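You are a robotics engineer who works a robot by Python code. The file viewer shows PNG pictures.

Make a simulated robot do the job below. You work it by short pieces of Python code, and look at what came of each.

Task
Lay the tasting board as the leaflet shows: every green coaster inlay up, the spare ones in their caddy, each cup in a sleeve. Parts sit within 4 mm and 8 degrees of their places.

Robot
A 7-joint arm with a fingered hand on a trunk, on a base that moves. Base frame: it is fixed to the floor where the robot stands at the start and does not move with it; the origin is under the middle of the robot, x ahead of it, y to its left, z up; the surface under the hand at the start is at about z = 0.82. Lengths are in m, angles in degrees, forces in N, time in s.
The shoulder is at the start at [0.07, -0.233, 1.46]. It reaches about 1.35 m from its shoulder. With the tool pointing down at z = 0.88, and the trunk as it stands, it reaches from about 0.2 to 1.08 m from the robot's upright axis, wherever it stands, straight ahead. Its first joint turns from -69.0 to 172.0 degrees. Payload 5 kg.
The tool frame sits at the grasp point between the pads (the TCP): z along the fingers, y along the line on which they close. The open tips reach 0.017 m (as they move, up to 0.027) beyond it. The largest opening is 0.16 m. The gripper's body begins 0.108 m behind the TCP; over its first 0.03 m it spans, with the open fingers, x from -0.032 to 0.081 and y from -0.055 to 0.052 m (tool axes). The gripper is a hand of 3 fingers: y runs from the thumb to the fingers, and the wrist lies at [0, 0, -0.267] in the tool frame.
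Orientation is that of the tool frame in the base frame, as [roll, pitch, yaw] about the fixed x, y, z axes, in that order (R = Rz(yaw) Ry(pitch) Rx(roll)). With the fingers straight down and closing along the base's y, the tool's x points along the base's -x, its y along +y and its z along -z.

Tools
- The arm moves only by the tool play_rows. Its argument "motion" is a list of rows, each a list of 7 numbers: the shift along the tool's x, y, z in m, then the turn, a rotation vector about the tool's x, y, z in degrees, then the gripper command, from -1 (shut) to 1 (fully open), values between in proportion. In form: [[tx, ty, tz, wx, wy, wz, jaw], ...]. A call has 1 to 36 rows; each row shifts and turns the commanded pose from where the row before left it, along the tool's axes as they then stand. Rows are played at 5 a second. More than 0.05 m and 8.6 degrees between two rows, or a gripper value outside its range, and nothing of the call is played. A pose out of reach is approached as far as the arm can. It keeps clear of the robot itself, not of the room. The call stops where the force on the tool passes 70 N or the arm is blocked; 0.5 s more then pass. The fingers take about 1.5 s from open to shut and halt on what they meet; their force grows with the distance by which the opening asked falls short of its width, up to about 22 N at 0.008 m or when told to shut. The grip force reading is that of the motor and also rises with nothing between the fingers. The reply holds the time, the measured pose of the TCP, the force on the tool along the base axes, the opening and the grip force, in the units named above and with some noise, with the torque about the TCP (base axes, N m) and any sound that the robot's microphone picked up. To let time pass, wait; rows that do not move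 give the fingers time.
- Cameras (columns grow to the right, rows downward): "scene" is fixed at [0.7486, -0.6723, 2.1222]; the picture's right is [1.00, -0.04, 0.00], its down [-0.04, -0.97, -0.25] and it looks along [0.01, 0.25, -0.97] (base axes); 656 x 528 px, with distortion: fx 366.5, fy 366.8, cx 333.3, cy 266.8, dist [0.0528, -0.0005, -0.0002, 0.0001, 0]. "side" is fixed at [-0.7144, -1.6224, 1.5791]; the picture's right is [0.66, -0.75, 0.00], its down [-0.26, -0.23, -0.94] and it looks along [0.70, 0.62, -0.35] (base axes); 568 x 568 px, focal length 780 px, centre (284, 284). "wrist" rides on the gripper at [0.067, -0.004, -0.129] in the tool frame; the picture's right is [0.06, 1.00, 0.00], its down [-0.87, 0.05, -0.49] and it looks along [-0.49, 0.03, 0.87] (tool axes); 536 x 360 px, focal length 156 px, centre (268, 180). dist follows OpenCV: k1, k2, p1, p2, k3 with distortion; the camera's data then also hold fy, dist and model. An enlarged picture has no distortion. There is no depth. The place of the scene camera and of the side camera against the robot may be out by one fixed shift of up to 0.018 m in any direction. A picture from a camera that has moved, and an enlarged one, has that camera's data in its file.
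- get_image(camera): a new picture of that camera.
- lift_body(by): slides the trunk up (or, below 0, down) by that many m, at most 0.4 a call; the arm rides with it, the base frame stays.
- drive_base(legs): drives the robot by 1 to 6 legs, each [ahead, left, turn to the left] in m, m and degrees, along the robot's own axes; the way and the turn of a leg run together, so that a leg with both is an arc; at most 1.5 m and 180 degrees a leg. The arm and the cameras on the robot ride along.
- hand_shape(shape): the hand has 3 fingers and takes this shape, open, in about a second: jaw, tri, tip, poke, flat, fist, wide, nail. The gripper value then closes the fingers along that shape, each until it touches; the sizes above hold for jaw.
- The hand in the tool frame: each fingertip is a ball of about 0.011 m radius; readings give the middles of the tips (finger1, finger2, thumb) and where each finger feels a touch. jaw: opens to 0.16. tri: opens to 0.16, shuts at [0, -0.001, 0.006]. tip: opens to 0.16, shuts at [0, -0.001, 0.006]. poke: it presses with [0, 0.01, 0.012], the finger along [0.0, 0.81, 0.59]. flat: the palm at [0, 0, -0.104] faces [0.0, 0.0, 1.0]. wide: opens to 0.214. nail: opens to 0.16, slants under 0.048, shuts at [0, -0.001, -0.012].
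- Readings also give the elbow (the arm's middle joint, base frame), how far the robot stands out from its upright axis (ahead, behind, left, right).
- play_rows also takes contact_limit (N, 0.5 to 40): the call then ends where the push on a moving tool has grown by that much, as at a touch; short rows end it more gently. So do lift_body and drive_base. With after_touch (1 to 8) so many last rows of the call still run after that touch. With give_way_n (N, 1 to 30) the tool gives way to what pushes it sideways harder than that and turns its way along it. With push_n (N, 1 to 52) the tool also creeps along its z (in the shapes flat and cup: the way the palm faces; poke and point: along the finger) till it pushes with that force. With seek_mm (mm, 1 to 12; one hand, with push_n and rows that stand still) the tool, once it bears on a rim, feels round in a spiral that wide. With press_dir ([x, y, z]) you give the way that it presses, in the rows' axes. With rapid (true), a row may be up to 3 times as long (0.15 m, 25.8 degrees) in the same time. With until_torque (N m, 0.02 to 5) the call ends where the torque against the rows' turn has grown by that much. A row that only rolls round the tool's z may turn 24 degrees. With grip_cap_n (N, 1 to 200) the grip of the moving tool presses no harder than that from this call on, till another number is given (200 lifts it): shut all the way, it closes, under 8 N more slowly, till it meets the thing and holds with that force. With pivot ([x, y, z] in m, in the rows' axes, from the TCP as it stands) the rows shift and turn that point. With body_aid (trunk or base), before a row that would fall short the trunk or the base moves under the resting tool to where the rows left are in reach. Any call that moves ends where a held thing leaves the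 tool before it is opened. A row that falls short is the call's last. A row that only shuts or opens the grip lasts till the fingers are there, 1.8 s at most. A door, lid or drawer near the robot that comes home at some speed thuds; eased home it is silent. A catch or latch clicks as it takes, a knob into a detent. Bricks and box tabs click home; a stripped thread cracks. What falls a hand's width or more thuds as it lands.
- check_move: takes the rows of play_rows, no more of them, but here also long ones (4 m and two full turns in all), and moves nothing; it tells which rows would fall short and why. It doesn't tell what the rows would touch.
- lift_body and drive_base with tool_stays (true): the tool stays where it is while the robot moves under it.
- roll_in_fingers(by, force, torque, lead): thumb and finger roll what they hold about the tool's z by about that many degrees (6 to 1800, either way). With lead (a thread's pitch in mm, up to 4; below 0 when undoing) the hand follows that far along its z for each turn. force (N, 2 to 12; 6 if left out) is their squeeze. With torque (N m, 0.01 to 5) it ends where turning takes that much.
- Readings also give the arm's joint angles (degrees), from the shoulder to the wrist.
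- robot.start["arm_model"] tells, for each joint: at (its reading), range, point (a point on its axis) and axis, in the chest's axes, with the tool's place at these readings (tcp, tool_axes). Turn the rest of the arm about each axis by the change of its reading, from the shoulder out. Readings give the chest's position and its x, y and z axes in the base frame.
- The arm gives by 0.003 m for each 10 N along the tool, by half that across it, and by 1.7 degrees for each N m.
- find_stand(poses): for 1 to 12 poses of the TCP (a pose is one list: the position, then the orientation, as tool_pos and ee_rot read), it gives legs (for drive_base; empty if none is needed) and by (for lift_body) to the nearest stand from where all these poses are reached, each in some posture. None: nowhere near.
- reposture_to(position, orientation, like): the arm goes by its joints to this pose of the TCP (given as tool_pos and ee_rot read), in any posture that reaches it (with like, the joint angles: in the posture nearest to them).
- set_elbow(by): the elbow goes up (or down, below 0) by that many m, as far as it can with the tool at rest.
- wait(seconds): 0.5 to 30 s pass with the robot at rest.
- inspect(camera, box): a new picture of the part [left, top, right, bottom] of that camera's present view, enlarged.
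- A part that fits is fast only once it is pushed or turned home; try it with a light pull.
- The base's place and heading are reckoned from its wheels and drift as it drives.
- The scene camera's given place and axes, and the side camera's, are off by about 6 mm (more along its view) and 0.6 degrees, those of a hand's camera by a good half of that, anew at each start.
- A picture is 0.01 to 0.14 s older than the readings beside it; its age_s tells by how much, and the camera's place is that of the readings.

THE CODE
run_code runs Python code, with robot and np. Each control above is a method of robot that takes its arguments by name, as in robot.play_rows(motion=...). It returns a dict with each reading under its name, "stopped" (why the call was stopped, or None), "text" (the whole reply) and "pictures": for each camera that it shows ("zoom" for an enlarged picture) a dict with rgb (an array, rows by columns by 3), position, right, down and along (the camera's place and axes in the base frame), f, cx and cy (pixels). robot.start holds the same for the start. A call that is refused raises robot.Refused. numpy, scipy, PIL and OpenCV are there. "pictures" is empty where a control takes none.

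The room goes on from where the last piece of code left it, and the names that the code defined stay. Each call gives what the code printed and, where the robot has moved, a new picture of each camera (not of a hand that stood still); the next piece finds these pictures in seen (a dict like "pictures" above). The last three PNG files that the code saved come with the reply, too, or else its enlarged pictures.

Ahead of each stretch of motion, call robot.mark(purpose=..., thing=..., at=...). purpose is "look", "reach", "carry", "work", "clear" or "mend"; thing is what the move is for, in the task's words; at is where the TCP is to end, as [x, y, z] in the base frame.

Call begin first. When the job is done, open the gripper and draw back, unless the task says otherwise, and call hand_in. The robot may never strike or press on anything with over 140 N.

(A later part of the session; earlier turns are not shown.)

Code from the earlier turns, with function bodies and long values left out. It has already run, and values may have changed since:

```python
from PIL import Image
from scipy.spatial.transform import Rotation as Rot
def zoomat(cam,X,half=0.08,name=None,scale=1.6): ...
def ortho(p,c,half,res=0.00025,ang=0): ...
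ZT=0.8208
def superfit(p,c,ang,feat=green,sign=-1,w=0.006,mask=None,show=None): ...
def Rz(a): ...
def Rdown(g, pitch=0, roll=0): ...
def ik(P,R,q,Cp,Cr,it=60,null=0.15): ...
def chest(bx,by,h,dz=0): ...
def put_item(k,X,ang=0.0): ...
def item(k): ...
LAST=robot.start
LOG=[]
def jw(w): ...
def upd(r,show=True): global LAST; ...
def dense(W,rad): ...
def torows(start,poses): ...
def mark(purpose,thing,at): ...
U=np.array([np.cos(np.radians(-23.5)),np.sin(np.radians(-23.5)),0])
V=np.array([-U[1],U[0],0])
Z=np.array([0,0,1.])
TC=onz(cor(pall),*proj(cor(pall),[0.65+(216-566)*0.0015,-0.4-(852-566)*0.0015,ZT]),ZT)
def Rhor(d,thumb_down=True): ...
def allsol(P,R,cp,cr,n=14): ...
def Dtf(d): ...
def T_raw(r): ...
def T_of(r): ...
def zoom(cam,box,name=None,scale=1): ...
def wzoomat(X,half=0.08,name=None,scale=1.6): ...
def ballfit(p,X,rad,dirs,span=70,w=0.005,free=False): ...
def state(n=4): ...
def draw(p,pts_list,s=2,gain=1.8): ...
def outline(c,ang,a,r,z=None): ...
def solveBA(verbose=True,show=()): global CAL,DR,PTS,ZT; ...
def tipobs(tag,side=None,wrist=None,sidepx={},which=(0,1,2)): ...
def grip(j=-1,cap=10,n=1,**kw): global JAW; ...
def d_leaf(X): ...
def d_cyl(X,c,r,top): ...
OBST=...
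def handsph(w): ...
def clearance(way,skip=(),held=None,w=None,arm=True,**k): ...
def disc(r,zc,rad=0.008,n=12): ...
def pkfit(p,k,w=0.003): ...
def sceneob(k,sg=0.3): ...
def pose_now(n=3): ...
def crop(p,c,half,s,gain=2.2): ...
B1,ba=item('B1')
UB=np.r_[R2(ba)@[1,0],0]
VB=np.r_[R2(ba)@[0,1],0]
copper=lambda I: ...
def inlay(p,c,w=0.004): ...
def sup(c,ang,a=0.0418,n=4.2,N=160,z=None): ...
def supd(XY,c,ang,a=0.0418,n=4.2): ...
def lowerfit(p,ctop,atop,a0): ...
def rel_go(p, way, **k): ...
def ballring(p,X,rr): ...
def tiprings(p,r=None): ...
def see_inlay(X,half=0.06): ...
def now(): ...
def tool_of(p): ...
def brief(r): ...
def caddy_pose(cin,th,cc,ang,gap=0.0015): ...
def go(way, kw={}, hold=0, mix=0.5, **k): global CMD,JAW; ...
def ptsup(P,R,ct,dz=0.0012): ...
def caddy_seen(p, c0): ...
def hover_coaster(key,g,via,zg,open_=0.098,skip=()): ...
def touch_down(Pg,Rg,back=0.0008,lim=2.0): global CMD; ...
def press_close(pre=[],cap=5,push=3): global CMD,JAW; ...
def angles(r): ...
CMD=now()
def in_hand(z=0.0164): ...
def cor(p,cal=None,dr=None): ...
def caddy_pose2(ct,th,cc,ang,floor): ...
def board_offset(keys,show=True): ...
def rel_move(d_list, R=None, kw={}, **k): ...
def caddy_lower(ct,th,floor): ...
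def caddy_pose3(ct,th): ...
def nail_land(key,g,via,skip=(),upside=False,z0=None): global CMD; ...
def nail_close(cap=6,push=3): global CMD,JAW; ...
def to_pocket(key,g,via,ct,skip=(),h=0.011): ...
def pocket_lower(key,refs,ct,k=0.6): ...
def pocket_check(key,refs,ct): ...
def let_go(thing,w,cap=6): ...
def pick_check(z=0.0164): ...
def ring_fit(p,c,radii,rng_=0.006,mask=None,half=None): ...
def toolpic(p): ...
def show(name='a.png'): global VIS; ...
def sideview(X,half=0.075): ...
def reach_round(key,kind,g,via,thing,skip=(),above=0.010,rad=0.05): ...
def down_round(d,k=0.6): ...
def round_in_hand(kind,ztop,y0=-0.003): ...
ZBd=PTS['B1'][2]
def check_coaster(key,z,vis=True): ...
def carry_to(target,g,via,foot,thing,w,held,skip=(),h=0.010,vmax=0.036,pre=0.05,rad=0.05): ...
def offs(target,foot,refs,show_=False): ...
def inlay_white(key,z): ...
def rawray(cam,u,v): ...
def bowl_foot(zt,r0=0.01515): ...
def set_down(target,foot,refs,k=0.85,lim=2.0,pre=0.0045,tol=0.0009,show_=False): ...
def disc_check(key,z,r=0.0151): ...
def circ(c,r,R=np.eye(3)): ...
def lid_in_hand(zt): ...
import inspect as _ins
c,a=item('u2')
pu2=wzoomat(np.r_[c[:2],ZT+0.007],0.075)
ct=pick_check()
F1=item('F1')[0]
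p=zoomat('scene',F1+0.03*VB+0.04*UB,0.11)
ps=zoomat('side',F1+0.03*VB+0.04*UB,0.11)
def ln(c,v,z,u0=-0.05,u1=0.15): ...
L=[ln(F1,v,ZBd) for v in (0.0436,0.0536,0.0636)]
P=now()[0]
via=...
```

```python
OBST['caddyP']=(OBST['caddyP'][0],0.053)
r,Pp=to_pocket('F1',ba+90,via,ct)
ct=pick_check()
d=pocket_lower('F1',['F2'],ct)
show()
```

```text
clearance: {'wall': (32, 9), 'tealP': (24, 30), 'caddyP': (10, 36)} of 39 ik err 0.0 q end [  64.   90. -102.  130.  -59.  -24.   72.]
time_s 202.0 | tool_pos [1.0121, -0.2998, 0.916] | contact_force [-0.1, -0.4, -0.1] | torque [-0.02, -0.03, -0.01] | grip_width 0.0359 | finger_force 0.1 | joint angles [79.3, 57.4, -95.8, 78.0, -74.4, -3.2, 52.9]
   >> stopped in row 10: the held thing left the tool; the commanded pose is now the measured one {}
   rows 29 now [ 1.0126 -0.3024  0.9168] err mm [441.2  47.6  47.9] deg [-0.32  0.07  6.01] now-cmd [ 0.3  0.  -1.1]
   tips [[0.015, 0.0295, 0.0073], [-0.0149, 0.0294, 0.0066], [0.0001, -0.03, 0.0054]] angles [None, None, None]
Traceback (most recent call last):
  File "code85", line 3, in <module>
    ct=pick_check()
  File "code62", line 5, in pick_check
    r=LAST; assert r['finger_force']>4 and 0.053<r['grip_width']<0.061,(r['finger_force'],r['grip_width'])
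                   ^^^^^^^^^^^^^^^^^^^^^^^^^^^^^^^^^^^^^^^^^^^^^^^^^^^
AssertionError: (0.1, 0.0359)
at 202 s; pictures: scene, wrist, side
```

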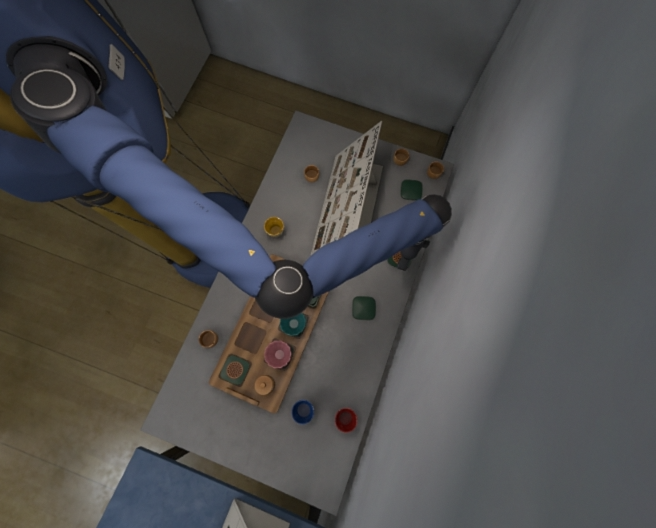

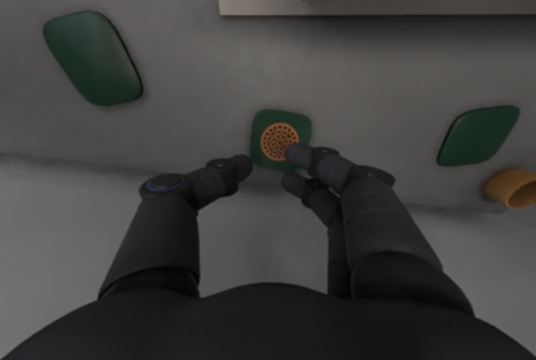

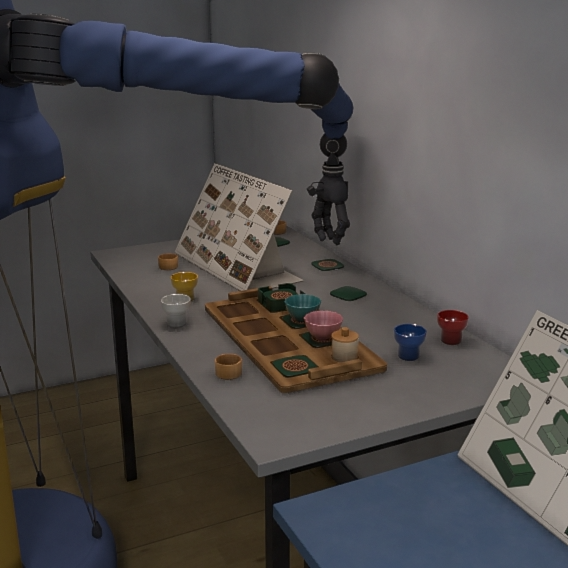

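```python
for L in LOG:
    if L.get('touch') and 0.05<L['grip_width']<0.062 and L['finger_force']>2:
        print(L['time_s'],L['tool_pos'],L['grip_width'],L['finger_force'],[None if t is None else (np.array(t)*1000).round(1).tolist() for t in L['touch']],[round(f[1]*1000,1) for f in L['fingertips']])
print(LAST['text'])
X=np.array([1.01,-0.29,ZT+0.007]); p,c2,ct_,a_,e=see_inlay(X); print(c2,a_,e)
Image.fromarray(draw(p,[],1.5,2.5)).save('b.png')
ps=zoomat('side',c2,0.12); Image.fromarray(draw(ps,[],1.2,2.2)).save('c.png')
show()
```

```text
67.4 [0.9579, -0.3212, 0.843] 0.0565 5.4 [[11.1, 39.6, 17.7], [-11.3, 39.3, 18.0], [-4.6, -44.2, 17.5]] [40.1, 39.8, -40.0]
68.4 [0.9566, -0.3213, 0.8522] 0.0561 5.7 [[10.2, 39.2, 17.4], [-9.7, 39.0, 18.1], [-4.6, -43.0, 18.2]] [40.1, 39.8, -40.0]
73.0 [0.6762, -0.4062, 0.9104] 0.0561 6.4 [[8.6, 39.0, 18.1], [-9.2, 38.8, 18.1], [-4.8, -44.2, 17.4]] [40.1, 39.8, -40.0]
75.3 [0.6761, -0.4018, 0.8765] 0.0565 6.3 [[9.0, 38.8, 18.5], [-9.9, 39.0, 17.9], [-4.2, -42.8, 15.4]] [40.1, 39.9, -38.9]
98.3 [0.7634, -0.6799, 0.8419] 0.0575 6.4 [[10.9, 39.4, 17.5], [-10.3, 38.8, 17.7], [-1.9, -42.4, 16.8]] [39.9, 40.0, -40.6]
101.2 [0.5721, -0.6129, 0.8657] 0.0575 5.9 [[9.4, 38.8, 17.8], [-9.0, 38.5, 17.2], [-2.4, -44.5, 18.4]] [39.9, 38.5, -40.6]
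102.9 [0.572, -0.614, 0.8574] 0.0575 6.0 [[9.4, 38.4, 17.8], [-9.5, 39.2, 17.9], [-1.7, -43.5, 18.3]] [39.9, 38.5, -39.5]
110.8 [0.8457, -0.5863, 0.8427] 0.0558 6.0 [[11.5, 38.0, 18.1], [-11.9, 37.7, 17.2], [0.0, -43.7, 18.1]] [39.5, 38.3, -40.7]
114.3 [0.6246, -0.5116, 0.8685] 0.0558 6.5 [[9.2, 39.0, 18.6], [-9.1, 38.2, 19.1], [0.9, -44.1, 17.7]] [39.5, 38.3, -40.7]
116.0 [0.6252, -0.5126, 0.8588] 0.0558 5.9 [[9.8, 37.8, 18.6], [-10.4, 37.8, 17.6], [0.6, -43.7, 18.1]] [39.5, 38.3, -40.7]
168.1 [0.3748, -0.4362, 0.838] 0.0503 4.5 [[12.9, 30.0, 11.2], [-11.0, 31.6, 11.0], [1.3, -27.2, 8.1]] [36.6, 36.5, -36.2]
172.0 [0.5314, -0.7157, 0.9148] 0.0502 4.8 [[12.0, 27.9, 8.0], [-10.8, 28.7, 8.2], [1.0, -26.9, 7.9]] [36.6, 35.9, -36.2]
173.5 [0.5315, -0.7155, 0.9087] 0.0502 4.7 [[11.9, 28.0, 8.2], [-10.6, 29.4, 7.7], [1.0, -26.5, 7.6]] [36.6, 35.9, -36.2]
175.6 [0.5296, -0.7116, 0.8954] 0.0502 5.3 [[12.5, 28.4, 8.0], [-10.7, 29.2, 7.7], [1.3, -26.9, 8.5]] [36.6, 35.9, -36.2]
182.8 [0.6721, -0.9788, 0.843] 0.0563 6.3 [[10.8, 39.0, 18.1], [-11.0, 37.8, 17.8], [1.1, -44.1, 18.2]] [39.3, 39.1, -39.6]
187.3 [0.427, -0.6574, 0.867] 0.056 6.2 [[9.5, 37.8, 17.3], [-9.3, 37.8, 18.7], [0.9, -45.1, 18.1]] [39.3, 39.1, -39.6]
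188.8 [0.4258, -0.6566, 0.8596] 0.056 5.9 [[9.8, 38.4, 17.5], [-10.6, 36.9, 18.0], [2.0, -45.1, 18.5]] [39.3, 39.1, -39.6]
199.6 [1.07, -0.1458, 0.8438] 0.0565 6.6 [[9.7, 39.0, 17.3], [-11.2, 37.8, 17.7], [-5.2, -44.0, 18.7]] [38.7, 38.4, -39.8]
time_s: 202.0
tool_pos: [1.0121, -0.2998, 0.916]
ee_rot: [-179.8, 0.0, 161.0]
contact_force: [-0.1, -0.4, -0.1]
torque: [-0.02, -0.03, -0.01]
grip_width: 0.0359
finger_force: 0.1
shape: tip
fingertips: [[0.015, 0.0295, 0.0073], [-0.0149, 0.0294, 0.0066], [0.0001, -0.03, 0.0054]]
joint angles: [79.3, 57.4, -95.8, 78.0, -74.4, -3.2, 52.9]
elbow: [0.6521, -0.5015, 1.3999]
joints allow a turn about the tool's z of: [120.0, -240.0]
trunk travel left (down, up): [-0.856, 0.084]
robot x, y, heading: [0.1062, 0.0798, 13.2]
stands out: [0.86, 0.28, 0.28, 0.775]
chest position: [0.1133, 0.0702, 1.4652]
chest axes: [[0.9729, 0.2314, -0.0054], [-0.2313, 0.9729, 0.0049], [0.0064, -0.0035, 1.0]]
stopped in row 10: the held thing left the tool; the commanded pose is now the measured one
[ 1.0195 -0.288   0.8269] 0.027334555041669893 0.025988339876492628
at 203 s; pictures: b.png, c.png, a.png
```

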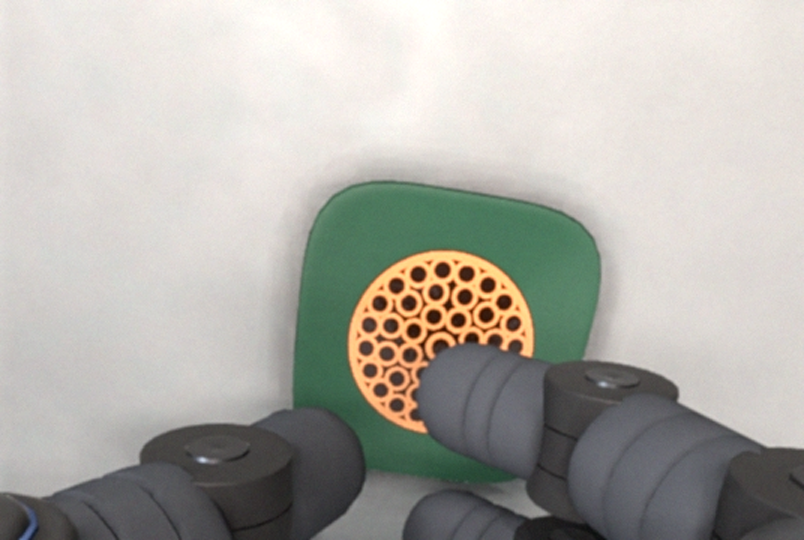

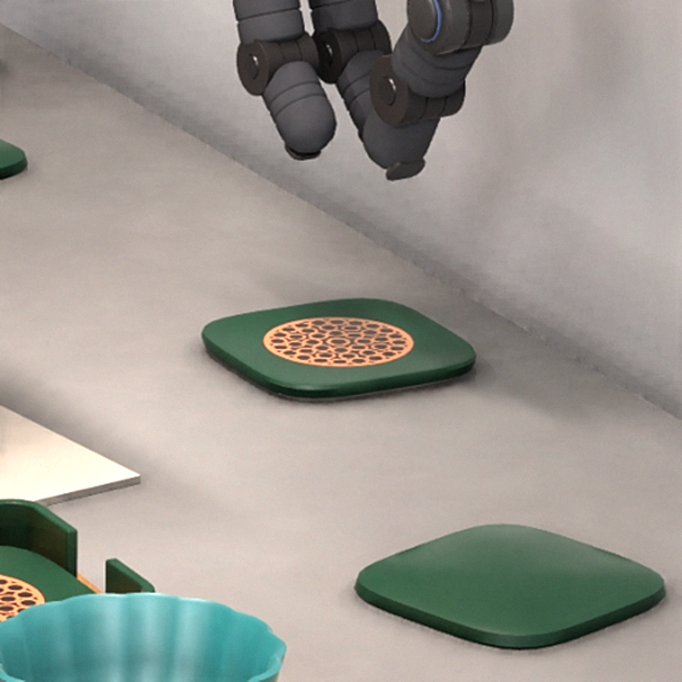

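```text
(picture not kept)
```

```python
for i,L in enumerate(LOG):
    if L['time_s'] in (67.4,98.3,110.8,182.8,199.6):
        for M in (LOG[i-1],L): print(M['time_s'],M['tool_pos'],M['ee_rot'],M['contact_force'],M.get('mean force'),M['torque'],M['grip_width'],M['fingertips'],M.get('touch'))
P,R=now()
p=wzoomat(P+R@np.array([0,0,0.01]),0.05); Image.fromarray(draw(p,[],2.0,3.0)).save('b.png')
ps=zoomat('side',P-[0,0,0.005],0.05); Image.fromarray(draw(ps,[],1.5,2.6)).save('c.png')
ps=zoomat('side',c2,0.06); Image.fromarray(draw(ps,[],1.5,3.0)).save('d.png')
```

```text
65.4 [0.9564, -0.3211, 0.842] [-179.8, 0.1, -86.2] [0.4, 0.3, 0.9] None [0.01, 0.0, 0.01] 0.0681 [[0.0155, 0.0443, 0.0065], [-0.0151, 0.044, 0.0055], [0.0007, -0.0456, 0.0035]] [[0.0151, 0.0391, 0.015], [-0.0153, 0.0397, 0.015], [-0.0011, -0.0424, 0.0154]]
67.4 [0.9579, -0.3212, 0.843] [179.9, 0.0, -86.2] [0.5, 0.5, 1.9] [-0.34, 0.19, 3.74] [-0.02, 0.09, 0.0] 0.0565 [[0.0144, 0.0401, 0.006], [-0.0149, 0.0398, 0.006], [-0.0001, -0.04, 0.0048]] [[0.0111, 0.0396, 0.0177], [-0.0113, 0.0393, 0.018], [-0.0046, -0.0442, 0.0175]]
96.9 [0.7634, -0.6809, 0.8414] [179.7, 0.0, -115.2] [-0.3, 0.3, 2.1] None [-0.02, -0.04, -0.02] 0.0688 [[0.0154, 0.0456, 0.0067], [-0.0144, 0.0449, 0.0061], [-0.0003, -0.0464, 0.005]] [None, None, [0.0002, -0.043, 0.0148]]
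98.3 [0.7634, -0.6799, 0.8419] [179.5, 0.1, -115.1] [-0.1, 0.5, 2.1] [-0.47, 0.18, 3.75] [0.02, 0.08, 0.01] 0.0575 [[0.0145, 0.0399, 0.0061], [-0.0152, 0.04, 0.0063], [0.0002, -0.0406, 0.0041]] [[0.0109, 0.0394, 0.0175], [-0.0103, 0.0388, 0.0177], [-0.0019, -0.0424, 0.0168]]
109.2 [0.8467, -0.585, 0.842] [-179.7, 0.0, 156.7] [0.3, -0.8, 3.0] None [-0.11, 0.03, 0.02] 0.068 [[0.0155, 0.0448, 0.0069], [-0.0146, 0.0452, 0.005], [0.0, -0.0463, 0.005]] [None, None, [-0.0009, -0.046, 0.0149]]
110.8 [0.8457, -0.5863, 0.8427] [179.8, 0.1, 156.7] [0.0, 0.1, 3.1] [0.25, 0.47, 4.01] [0.09, -0.09, 0.03] 0.0558 [[0.0157, 0.0395, 0.0052], [-0.0154, 0.0383, 0.0071], [0.0001, -0.0407, 0.0048]] [[0.0115, 0.038, 0.0181], [-0.0119, 0.0377, 0.0172], [0.0, -0.0437, 0.0181]]
181.2 [0.6735, -0.9789, 0.8418] [179.9, 0.1, -135.8] [-0.2, 0.0, 1.1] None [-0.05, -0.01, 0.0] 0.0682 [[0.0151, 0.0447, 0.0067], [-0.0151, 0.0458, 0.0054], [-0.0004, -0.0463, 0.0049]] [None, None, [0.0002, -0.0426, 0.0151]]
182.8 [0.6721, -0.9788, 0.843] [179.8, 0.1, -135.9] [-0.9, 0.0, 3.2] [-0.56, 0.79, 3.62] [0.02, 0.04, 0.02] 0.0563 [[0.015, 0.0393, 0.0066], [-0.0149, 0.0391, 0.0061], [0.0, -0.0396, 0.0051]] [[0.0108, 0.039, 0.0181], [-0.011, 0.0378, 0.0178], [0.0011, -0.0441, 0.0182]]
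198.0 [1.0702, -0.1461, 0.8425] [179.9, 0.1, 161.9] [0.3, 1.1, 0.8] None [-0.06, 0.0, -0.02] 0.0678 [[0.0148, 0.0442, 0.0068], [-0.0151, 0.0437, 0.0061], [0.0004, -0.0462, 0.0052]] [None, None, [-0.0009, -0.0438, 0.0143]]
199.6 [1.07, -0.1458, 0.8438] [179.7, 0.1, 161.8] [-0.4, 0.4, 1.7] [0.16, 0.57, 3.64] [0.14, -0.02, -0.02] 0.0565 [[0.0142, 0.0387, 0.0062], [-0.0148, 0.0384, 0.006], [0.0004, -0.0398, 0.0052]] [[0.0097, 0.039, 0.0173], [-0.0112, 0.0378, 0.0177], [-0.0052, -0.044, 0.0187]]
at 203 s; pictures: b.png, c.png, d.png
```

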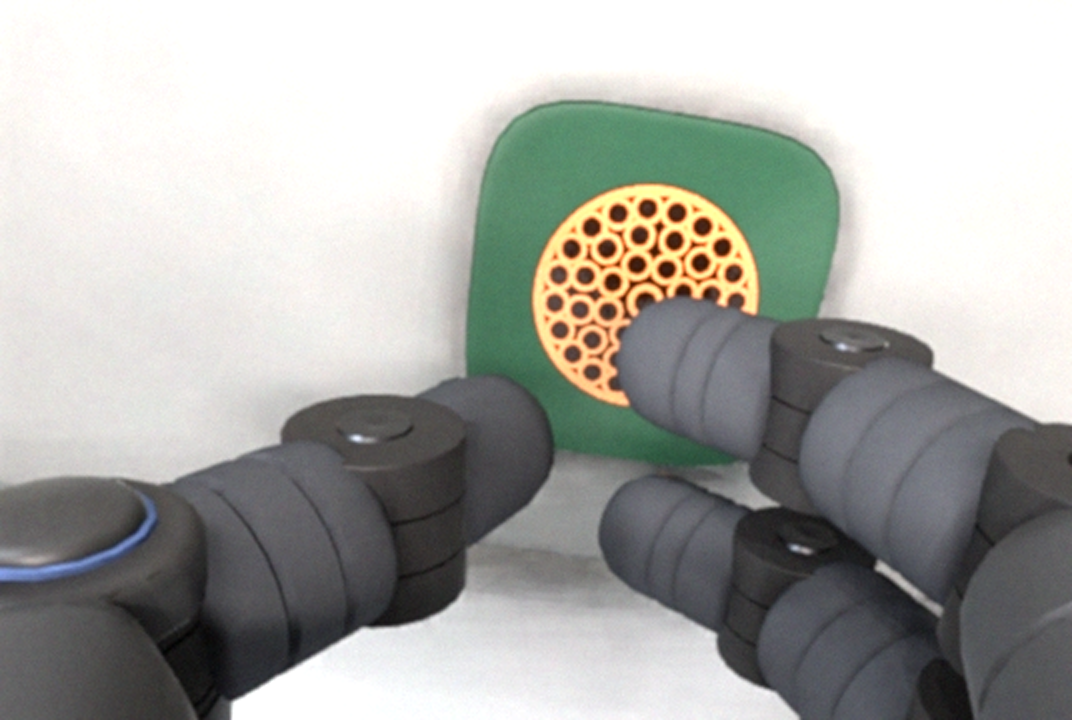

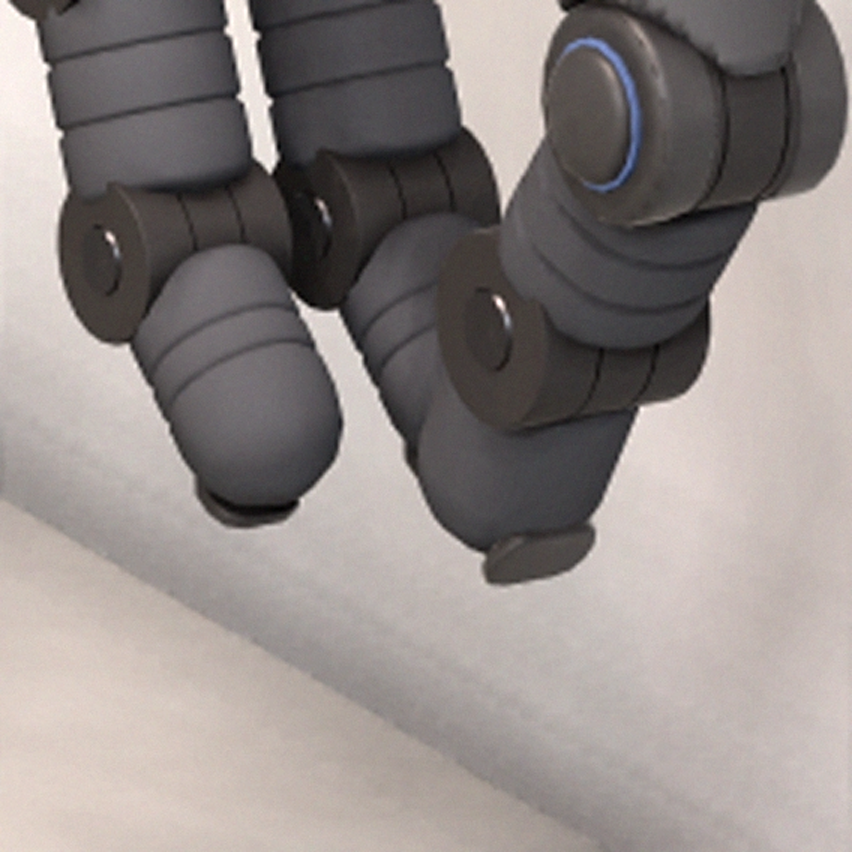

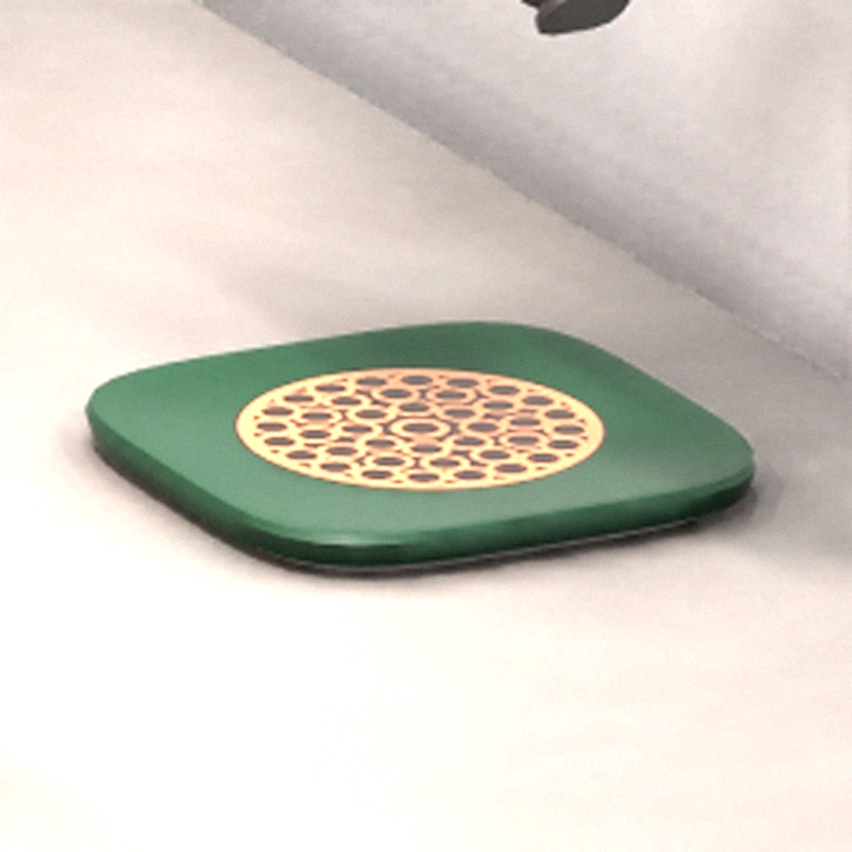

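```python
ROLL=-0.7
def Rn(g): return Rdown(g,0,ROLL)
def nail_land(key,g,via,skip=(),upside=False,z0=None,pre=0.055,w=0.065,purpose='reach'):
    c,a=item(key); z0=ZT if z0 is None else z0; Rg=Rn(g); Y=Rdown(g)[:,1]; Pg=np.array([c[0],c[1],z0+0.0228])+0.0027*Y
    way=list(via)+[(Pg+[0,0,pre],Rg,jw(w)),(Pg+[0,0,0.012],Rg)]
    assert clearance(way,skip=skip)>0.008
    mark(purpose,'green coaster',Pg); r=go(way,rad=0.045); assert not r['stopped']
    X=np.r_[c[:2],z0+0.007]
    if upside:
        p=wzoomat(X,0.065); c2,an,a_,n_,e=superfit(p,np.r_[c[:2],z0+0.003],a,w=0.005,mask=lambda E:np.abs((E-c[:2])@Rg[:2,0])>0.027)
    else: p,c2,ct,a_,e=see_inlay(X)
    P,R=tool_of(p); d=np.r_[c2[:2],z0+0.0225]+0.0027*Y-P; print('   correction',(d*1000).round(1),'e',round(e,2),'att',np.degrees(Rot.from_matrix(Rg.T@R).as_rotvec()).round(2)); assert np.abs(d[:2]).max()<0.007
    k=0.7; r=rel_move([[k*d[0],k*d[1],-0.005],[k*d[0],k*d[1],d[2]-0.005]],kw=dict(contact_limit=2.5),rad=0.003,vmax=0.004,v0=0.004,v1=0.002); angles(r)
    return r
def pick_check(z=0.0164):
    r=LAST; assert r['finger_force']>3 and 0.052<r['grip_width']<0.061,(r['finger_force'],r['grip_width'])
    ct,an_in,a_,_p=in_hand(z); print('   in hand',(ct*1000).round(1),round(an_in,1),round(a_*2000,1)); return ct
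p=wzoomat(c2,0.065); cc,an,a_,n_,e=superfit(p,np.r_[c2[:2],ZT+0.0057],-24,w=0.005); print(cc,an,a_,n_,e)
put_item('lowA',np.r_[c2[:2],ZT+0.0057],an)
Image.fromarray(draw(p,[(sup(cc,an,a_,n_),(255,0,0))] if False else [],1.5,2.5)).save('b.png')
r=nail_land('lowA',an+90,[],pre=0.04,purpose='mend')
ct,an_in,a_,_p=in_hand(0.0155); print((ct*1000).round(1),an_in,a_)
show()
```

```text
[ 1.0196 -0.288   0.8256] -23.788279825944006 0.041964025416285314 4.1564424275110134 0.06503883929553922
   clearance: {'wall': (30, 4)} of 5 ik err 0.0 q end [ 75.  54. -96.  72. -69.  -3.  55.]
time_s 204.7 | tool_pos [1.0189, -0.2836, 0.8531] | contact_force [0.6, -0.2, -0.5] | torque [0.03, -0.01, -0.02] | grip_width 0.0645 | finger_force 0.1 | joint angles [75.1, 54.4, -96.6, 74.0, -68.9, -3.2, 53.5]
   rows 4 now [ 1.0199 -0.2853  0.8537] err mm [-0.8  0.2 -1. ] deg [-0.08  0.07  3.1 ] now-cmd [-1.   0.5 -1.7]
   correction [  0.6  -0.9 -11.3] e 0.01 att [ 0.1   0.07 -3.1 ]
time_s 206.2 | tool_pos [1.0202, -0.2837, 0.8436] | contact_force [-0.3, 0.0, 0.6] | torque [-0.05, 0.03, 0.01] | grip_width 0.0648 | finger_force 0.0 | joint angles [74.4, 53.9, -96.6, 73.0, -68.3, -3.3, 53.1] | touch [None, None, [0.0002, -0.045, 0.016]]
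   >> stopped in row 5: the force on the tool changed by as much as was asked; the commanded pose now lies on the row's line, as far along as the tool got {}
   rows 5 now [ 1.0197 -0.2837  0.8431] err mm [-1.6  2.8  4. ] deg [-0.31  0.07  6.21] now-cmd [-1.6  2.8  0. ]
   tips [[0.0152, 0.0427, 0.0069], [-0.0159, 0.0426, 0.0061], [-0.0001, -0.0446, 0.0044]] angles [None, None, 88.0]
[ 0.7 -4.  15.5] -2.944510468982943 0.027138892223007784
at 206 s; pictures: scene, wrist, side, b.png, a.png
```

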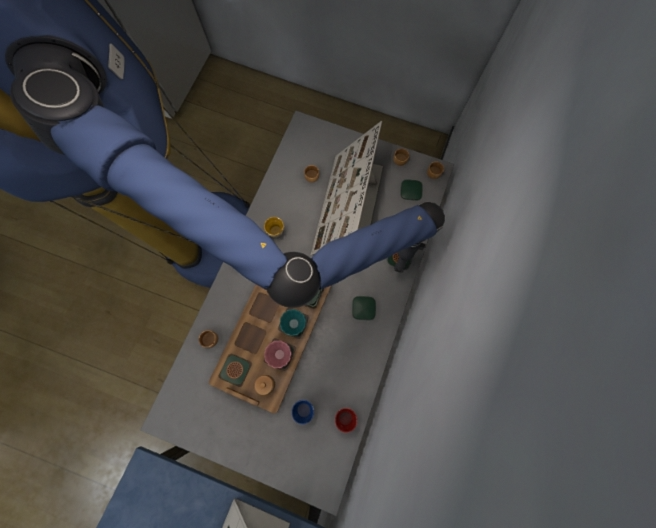

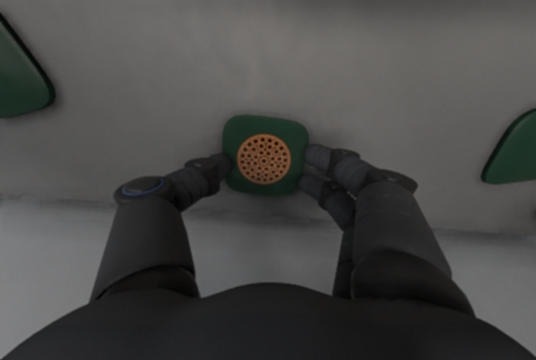

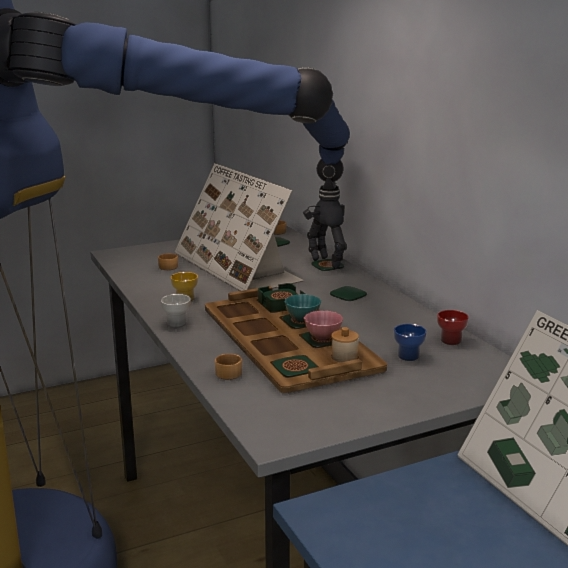

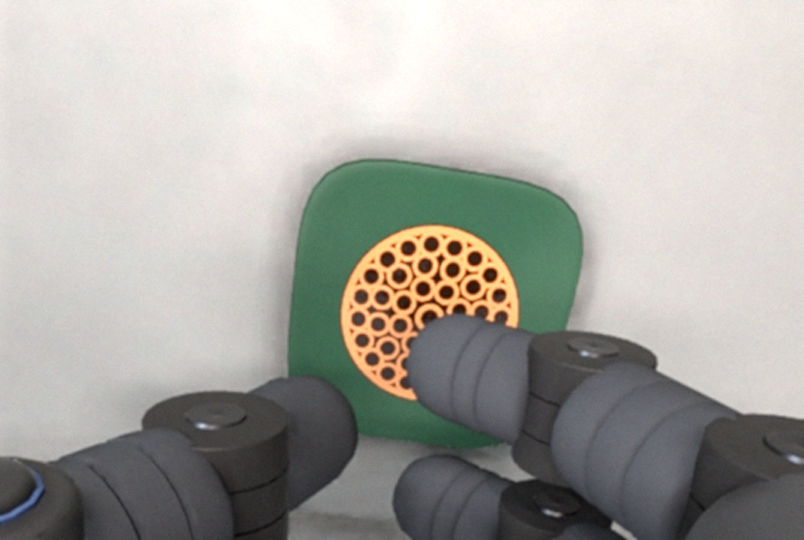

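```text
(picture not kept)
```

```python
src=_ins.getsource(go).replace("Pc=L[np.linalg.norm(L-P,axis=1).argmin()]","Pc=L[np.linalg.norm(L-P,axis=1).argmin()]\n        if Rot.from_matrix(R@Rc.T).magnitude()>np.radians(0.8): Rc=R")
exec(src); GO_SRC=src
P,R=now(); CMD=(CMD[0],R); Rg=Rn(-23.8+90); dxy=R@np.array([0.0007,-0.001,0]); dxy[2]=0
r=go([(CMD[0]+[0,0,0.002],R),(CMD[0]+dxy+[0,0,0.002],Rg),(CMD[0]+dxy+[0,0,-0.003],Rg)],kw=dict(contact_limit=2.5),mix=0,rad=0.0005,vmax=0.003,v0=0.003,v1=0.002,wmax=3); angles(r)
ct,an_in,a_,_p=in_hand(0.016); print((ct*1000).round(1),an_in,r['ee_rot'])
assert -0.0055<ct[1]<0 and abs(an_in)<1.5
r=nail_close(cap=4.5,push=3.5); print(r['ee_rot']); ct=pick_check()
show()
```

```text
time_s 207.8 | tool_pos [1.0187, -0.2836, 0.843] | contact_force [0.7, -0.1, 1.7] | torque [-0.08, 0.01, 0.01] | grip_width 0.0652 | finger_force 0.0 | joint angles [74.0, 53.9, -95.9, 73.0, -68.8, -3.6, 56.2] | touch [None, None, [-0.0006, -0.0451, 0.0156]]
   >> stopped in row 4: the force on the tool changed by as much as was asked; the commanded pose now lies on the row's line, as far along as the tool got {}
   rows 4 now [ 1.0191 -0.2846  0.8429] err mm [-1.1  2.6  2.8] deg [-0.27  0.15 -0.26] now-cmd [-1.2  2.6 -0. ]
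   tips [[0.0152, 0.0427, 0.0069], [-0.0159, 0.0426, 0.0061], [-0.0001, -0.0446, 0.0044]] angles [None, None, 87.0]
[-0.3 -3.2 16. ] 0.2723576864573807 [179.5, -0.1, 156.2]
time_s 209.7 | tool_pos [1.018, -0.2829, 0.8424] | contact_force [2.1, -0.2, 4.9] | torque [-0.02, -0.01, -0.01] | grip_width 0.0577 | finger_force 4.5 | joint angles [73.8, 54.0, -95.8, 73.0, -68.6, -3.5, 56.2] | mean force [0.11, 0.15, 2.68] | touch [[0.0123, 0.0393, 0.0175], [-0.0105, 0.0396, 0.0179], [0.0008, -0.043, 0.0169]]
   tips [[0.0166, 0.0391, 0.0058], [-0.0155, 0.0389, 0.0063], [-0.0009, -0.0406, 0.0047]] angles [89.0, 87.0, 79.0]
[179.3, -0.1, 156.0]
   in hand [-1.  -3.  16.4] 0.4 54.9
at 210 s; pictures: scene, wrist, side, a.png
```

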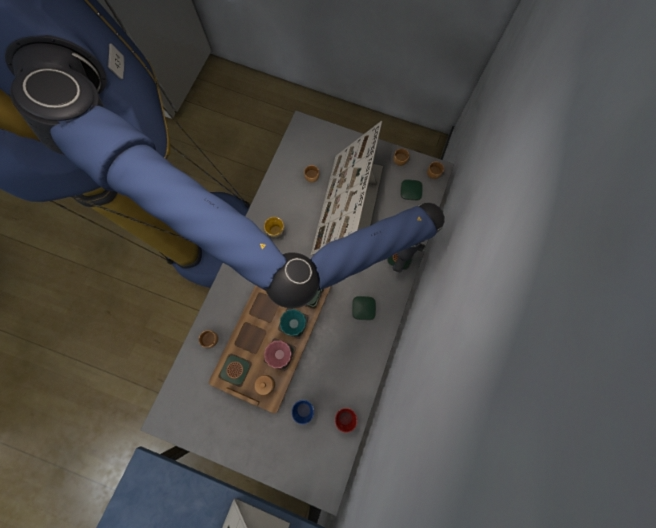

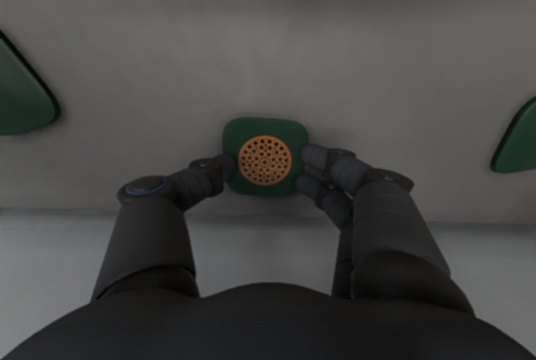

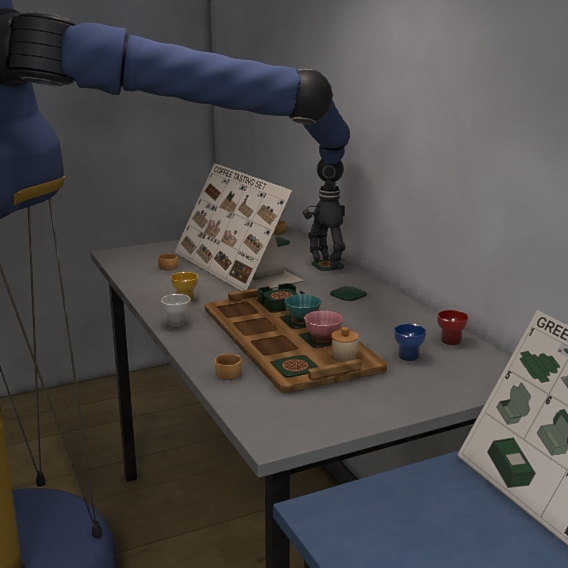

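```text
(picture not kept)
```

```python
def to_pocket(key,g,via,ct,skip=(),h=0.011,pre=0.04,vmax=0.026):
    c=item(key)[0]; Rp=Rn(g); Pp=np.r_[c[:2],PTS['B1'][2]-0.0037]-Rp@(ct+[0,0,0.007])
    way=list(via)+[(Pp+[0,0,pre],Rp),(Pp+[0,0,h],Rp)]
    assert clearance(way,w=0.06,held=disc(0.048,0.02,0.005),skip=skip,rad=0.04)>0.008
    mark('carry','green coaster',Pp); r=go(way,vmax=vmax,acc=0.005,v0=0.003,v1=0.003,rad=0.04); angles(r); assert not r['stopped']; return r,Pp
P=now()[0]
via=[(P+[0,0,0.02],Rn(66.2)),((0.97,-0.385,0.868),Rn(66)),((0.87,-0.445,0.875),Rn(66)),((0.78,-0.435,0.918),Rn(65.5)),((0.66,-0.405,0.92),Rn(65)),((0.585,-0.358,0.918),Rn(65))]
r,Pp=to_pocket('F1',ba+90,via,ct)
ct=pick_check()
d=pocket_lower('F1',['F2'],ct)
show()
```

```text
clearance: {'wall': (32, 0), 'tealP': (30, 22), 'caddyP': (16, 28)} of 31 ik err 0.0 q end [ 60.  90. -99. 129. -58. -23.  71.]
time_s 215.7 | tool_pos [0.5678, -0.3489, 0.8649] | contact_force [0.0, 0.4, -0.4] | torque [-0.01, 0.01, -0.01] | grip_width 0.0575 | finger_force 4.7 | joint angles [58.6, 90.1, -97.8, 130.3, -57.4, -24.0, 71.3] | touch [[0.009, 0.0389, 0.0188], [-0.0089, 0.0389, 0.0183], [0.0011, -0.0437, 0.0177]]
   rows 28 now [ 0.5688 -0.3481  0.8654] err mm [-2.1  2.2 -3.5] deg [0.14 0.03 0.08] now-cmd [-2.1  2.2 -3.5]
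   tips [[0.0151, 0.0385, 0.0072], [-0.0155, 0.0389, 0.0063], [-0.0009, -0.0406, 0.0047]] angles [88.0, 90.0, 77.0]
   in hand [-0.9 -3.1 16.4] 0.2 54.8
    F2 u -0.3 v 1.5 ang -25.3 e 0.23
   correction u 2.7 v 0.4 z -7.5
time_s 217.1 | tool_pos [0.5718, -0.3487, 0.8599] | contact_force [-1.0, -1.2, -1.0] | torque [0.02, -0.01, 0.0] | grip_width 0.0575 | finger_force 4.9 | joint angles [58.0, 89.9, -97.9, 129.8, -56.1, -24.5, 70.5] | touch [[0.0088, 0.0373, 0.0195], [-0.011, 0.0432, 0.0141], [0.0005, -0.045, 0.0178]]
   >> stopped in row 4: the force on the tool changed by as much as was asked; the commanded pose now lies on the row's line, as far along as the tool got {}
   rows 4 now [ 0.5721 -0.3489  0.8604] err mm [-0.4  1.9  2. ] deg [ 0.27 -0.4   0.1 ] now-cmd [-0.4  1.9  0. ]
   coaster-pocket u 0.4 v 0.7 z 2.5 yaw 0.1
at 217 s; pictures: scene, wrist, side, b.png, a.png
```

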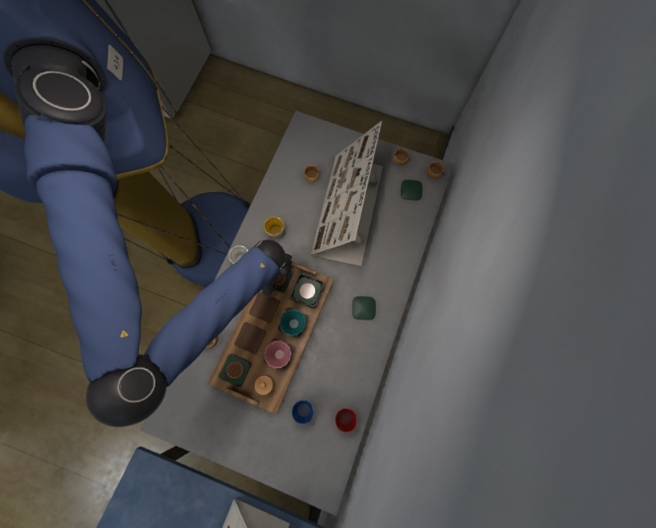

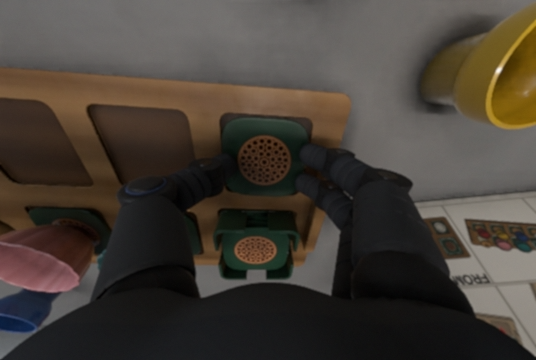

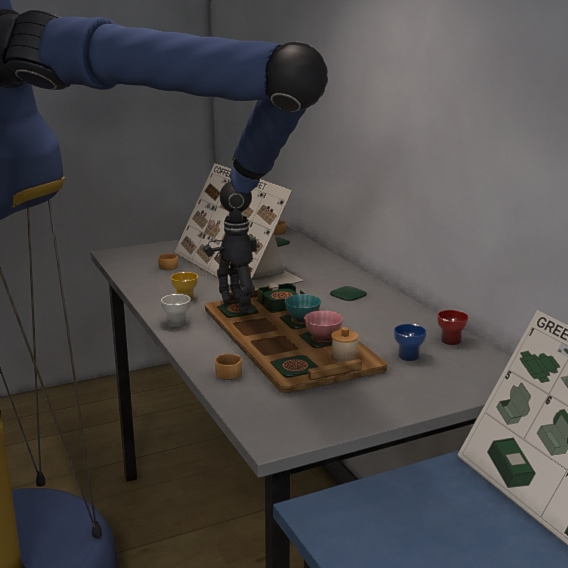

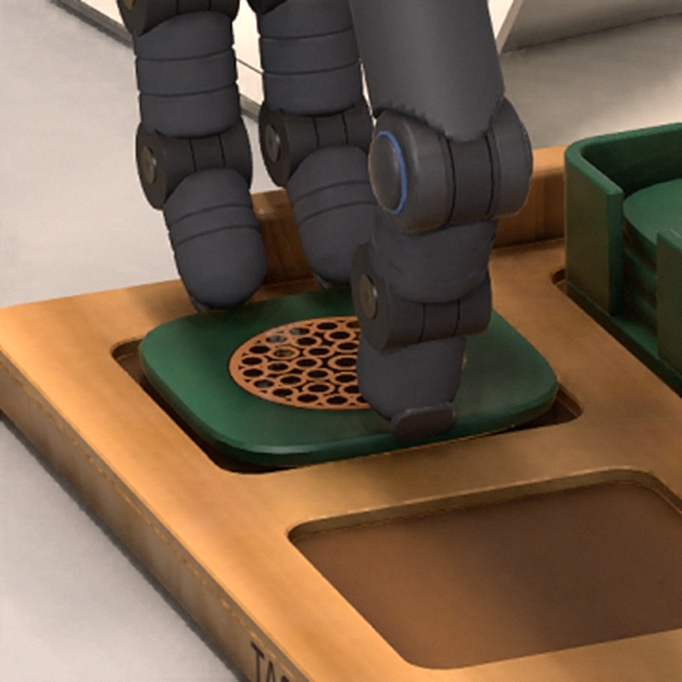

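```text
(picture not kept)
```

```python
mark('clear','green coaster',now()[0]+[0,0,0.05])
j=jw(0.0618)
r=upd(robot.play_rows(motion=[[0,-0.0018,0,0,0,0,j],[0,0,0,0,0,0,j],[0,0,0,0,0,0,j]],grip_cap_n=4.5)); JAW=j; CMD=(CMD[0]+CMD[1]@np.array([0,-0.0018,0]),CMD[1]); angles(r)
ps=zoomat('side',item('F1')[0]+[0,0,0.01],0.075); Image.fromarray(draw(ps,[],1.2,2.0)).save('b.png')
print(board_offset(['F2'])[0])
show()
```

```text
time_s 217.9 | tool_pos [0.571, -0.35, 0.8599] | contact_force [-0.4, 0.3, -0.1] | torque [0.0, 0.0, -0.02] | grip_width 0.0619 | finger_force 0.0 | joint angles [57.9, 90.1, -97.9, 129.8, -56.0, -24.5, 70.4] | mean force [-0.18, 0.13, -0.23]
   tips [[0.0148, 0.0405, 0.0062], [-0.0155, 0.0408, 0.0063], [0.0002, -0.0429, 0.0049]] angles [None, None, None]
    F2 u -0.8 v 0.1 ang -25.3 e 0.18
[-0.0007  0.0004  0.    ]
at 218 s; pictures: scene, wrist, side, b.png, a.png
```

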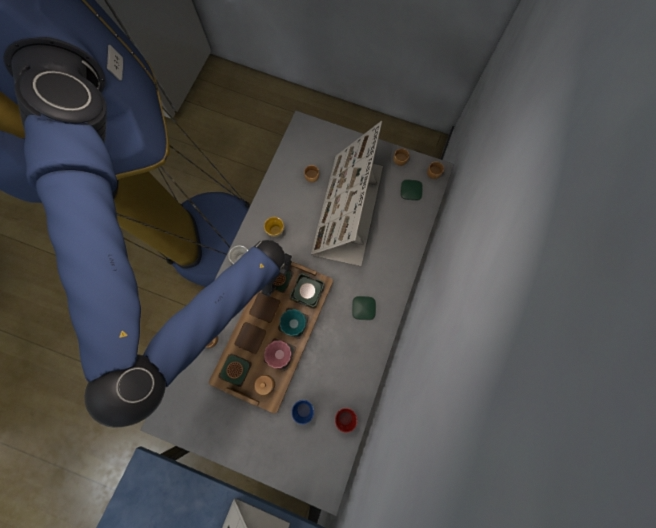

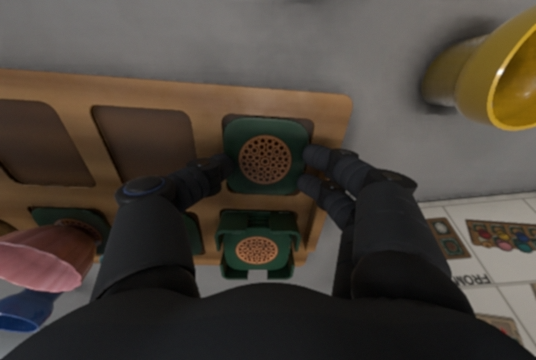

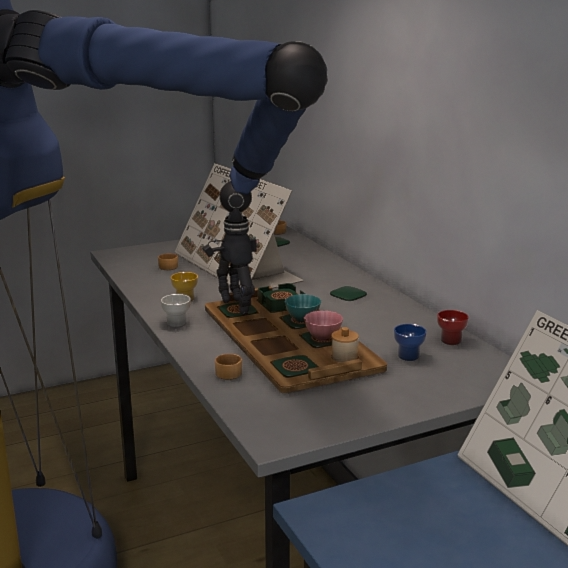

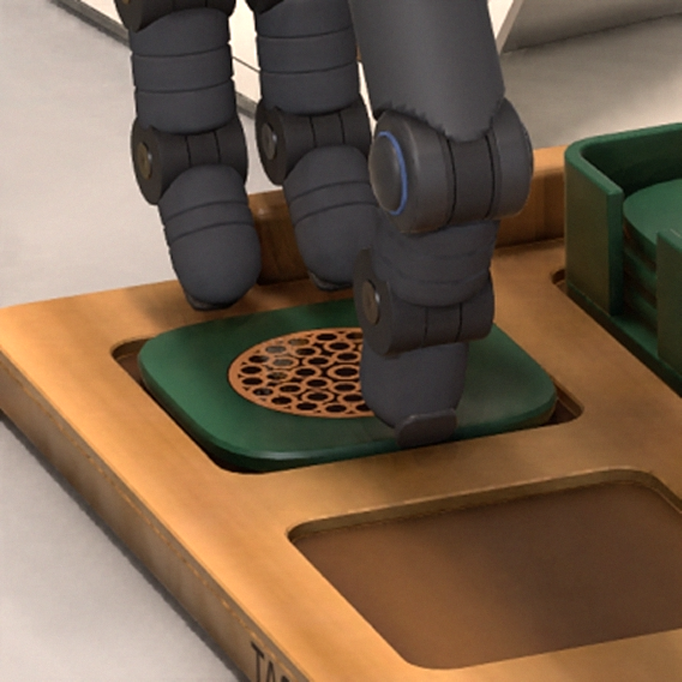

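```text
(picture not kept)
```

```python
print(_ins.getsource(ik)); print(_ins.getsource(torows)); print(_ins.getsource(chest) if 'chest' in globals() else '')
print(TC,U,V,ZT)
def uv(u,v,z=None): return np.r_[(np.array(TC)[:2]+u*U[:2]+v*V[:2]),ZT if z is None else z]
def touv(X): d=np.array(X)[:2]-np.array(TC)[:2]; return np.array([d@U[:2],d@V[:2]])
for k in ['u1','u2','blue','red','white','yellow','sl1','sl2','sl3','sl4','F1','F2','F3','F4']: print(k,touv(item(k)[0]).round(3))
def chk(poses,start=None):
    P,R=start or now(); rows=[]
    for Pn,Rn_ in poses:
        rows.append(list(R.T@(Pn-P))+list(np.degrees(Rot.from_matrix(R.T@Rn_).as_rotvec()))+[JAW]); P,R=Pn,Rn_
    return robot.check_move(motion=[[float(x) for x in w] for w in rows])['text']
def Rz_(R,a): return R@Rot.from_euler('z',a,degrees=True).as_matrix()
for td in (True,False):
    Rh=Rhor(U,td); s=1 if (Rh[:,0]@np.cross(U,Z))*0+ (Rz_(Rh,90)[2,0]>0) else -1
    seq=[(uv(0.2,0.45,0.95),Rdown(66.5)),(uv(0.011,0.21,0.86),Rdown(66.5)),(uv(-0.07,0.21,0.86),Rh),(uv(-0.025,0.21,0.824),Rh),(uv(-0.025,0.21,0.89),Rz_(Rh,90*s)),(uv(-0.025,0.21,0.824),Rz_(Rh,180*s)),(uv(-0.025,0.10,0.824),Rz_(Rh,180*s)),(uv(-0.025,0.10,0.89),Rz_(Rh,90*s)),(uv(-0.025,0.10,0.824),Rh)]
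    print(td,s,Rh[:,0].round(2)); print(chk(seq))
```

```text
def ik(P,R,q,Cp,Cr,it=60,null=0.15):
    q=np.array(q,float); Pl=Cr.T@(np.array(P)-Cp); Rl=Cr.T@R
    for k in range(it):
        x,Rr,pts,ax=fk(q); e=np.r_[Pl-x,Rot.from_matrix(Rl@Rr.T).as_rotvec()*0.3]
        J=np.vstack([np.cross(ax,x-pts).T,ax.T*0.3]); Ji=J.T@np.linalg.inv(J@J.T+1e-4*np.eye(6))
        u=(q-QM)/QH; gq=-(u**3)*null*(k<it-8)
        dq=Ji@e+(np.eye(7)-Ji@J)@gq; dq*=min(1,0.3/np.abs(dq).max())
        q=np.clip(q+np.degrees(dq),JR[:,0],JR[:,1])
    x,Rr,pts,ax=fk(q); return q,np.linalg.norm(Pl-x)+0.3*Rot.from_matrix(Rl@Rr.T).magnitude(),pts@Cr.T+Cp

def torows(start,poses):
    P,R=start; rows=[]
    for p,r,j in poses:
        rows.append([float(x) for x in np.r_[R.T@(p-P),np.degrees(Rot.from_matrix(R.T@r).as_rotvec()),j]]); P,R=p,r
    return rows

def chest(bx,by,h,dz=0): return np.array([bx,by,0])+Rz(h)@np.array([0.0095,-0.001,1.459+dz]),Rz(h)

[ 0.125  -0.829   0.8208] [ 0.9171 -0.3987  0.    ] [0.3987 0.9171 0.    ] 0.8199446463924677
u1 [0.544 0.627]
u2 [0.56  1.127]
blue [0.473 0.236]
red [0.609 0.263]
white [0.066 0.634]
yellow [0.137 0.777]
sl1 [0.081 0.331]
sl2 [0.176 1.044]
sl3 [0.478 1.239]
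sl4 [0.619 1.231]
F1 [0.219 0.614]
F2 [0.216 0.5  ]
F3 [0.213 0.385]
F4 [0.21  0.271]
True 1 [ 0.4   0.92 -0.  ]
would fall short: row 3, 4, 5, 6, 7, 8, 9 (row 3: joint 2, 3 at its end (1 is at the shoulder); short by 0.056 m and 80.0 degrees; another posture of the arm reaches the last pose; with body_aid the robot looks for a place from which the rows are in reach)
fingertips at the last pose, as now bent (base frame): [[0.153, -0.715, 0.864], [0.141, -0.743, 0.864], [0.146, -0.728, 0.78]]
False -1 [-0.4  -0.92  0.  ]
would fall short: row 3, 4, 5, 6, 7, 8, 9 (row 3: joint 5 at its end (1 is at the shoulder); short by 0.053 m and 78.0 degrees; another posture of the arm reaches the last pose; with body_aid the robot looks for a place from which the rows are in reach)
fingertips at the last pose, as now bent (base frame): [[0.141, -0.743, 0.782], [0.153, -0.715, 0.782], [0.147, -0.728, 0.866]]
at 218 s; pictures: scene, wrist, side
```

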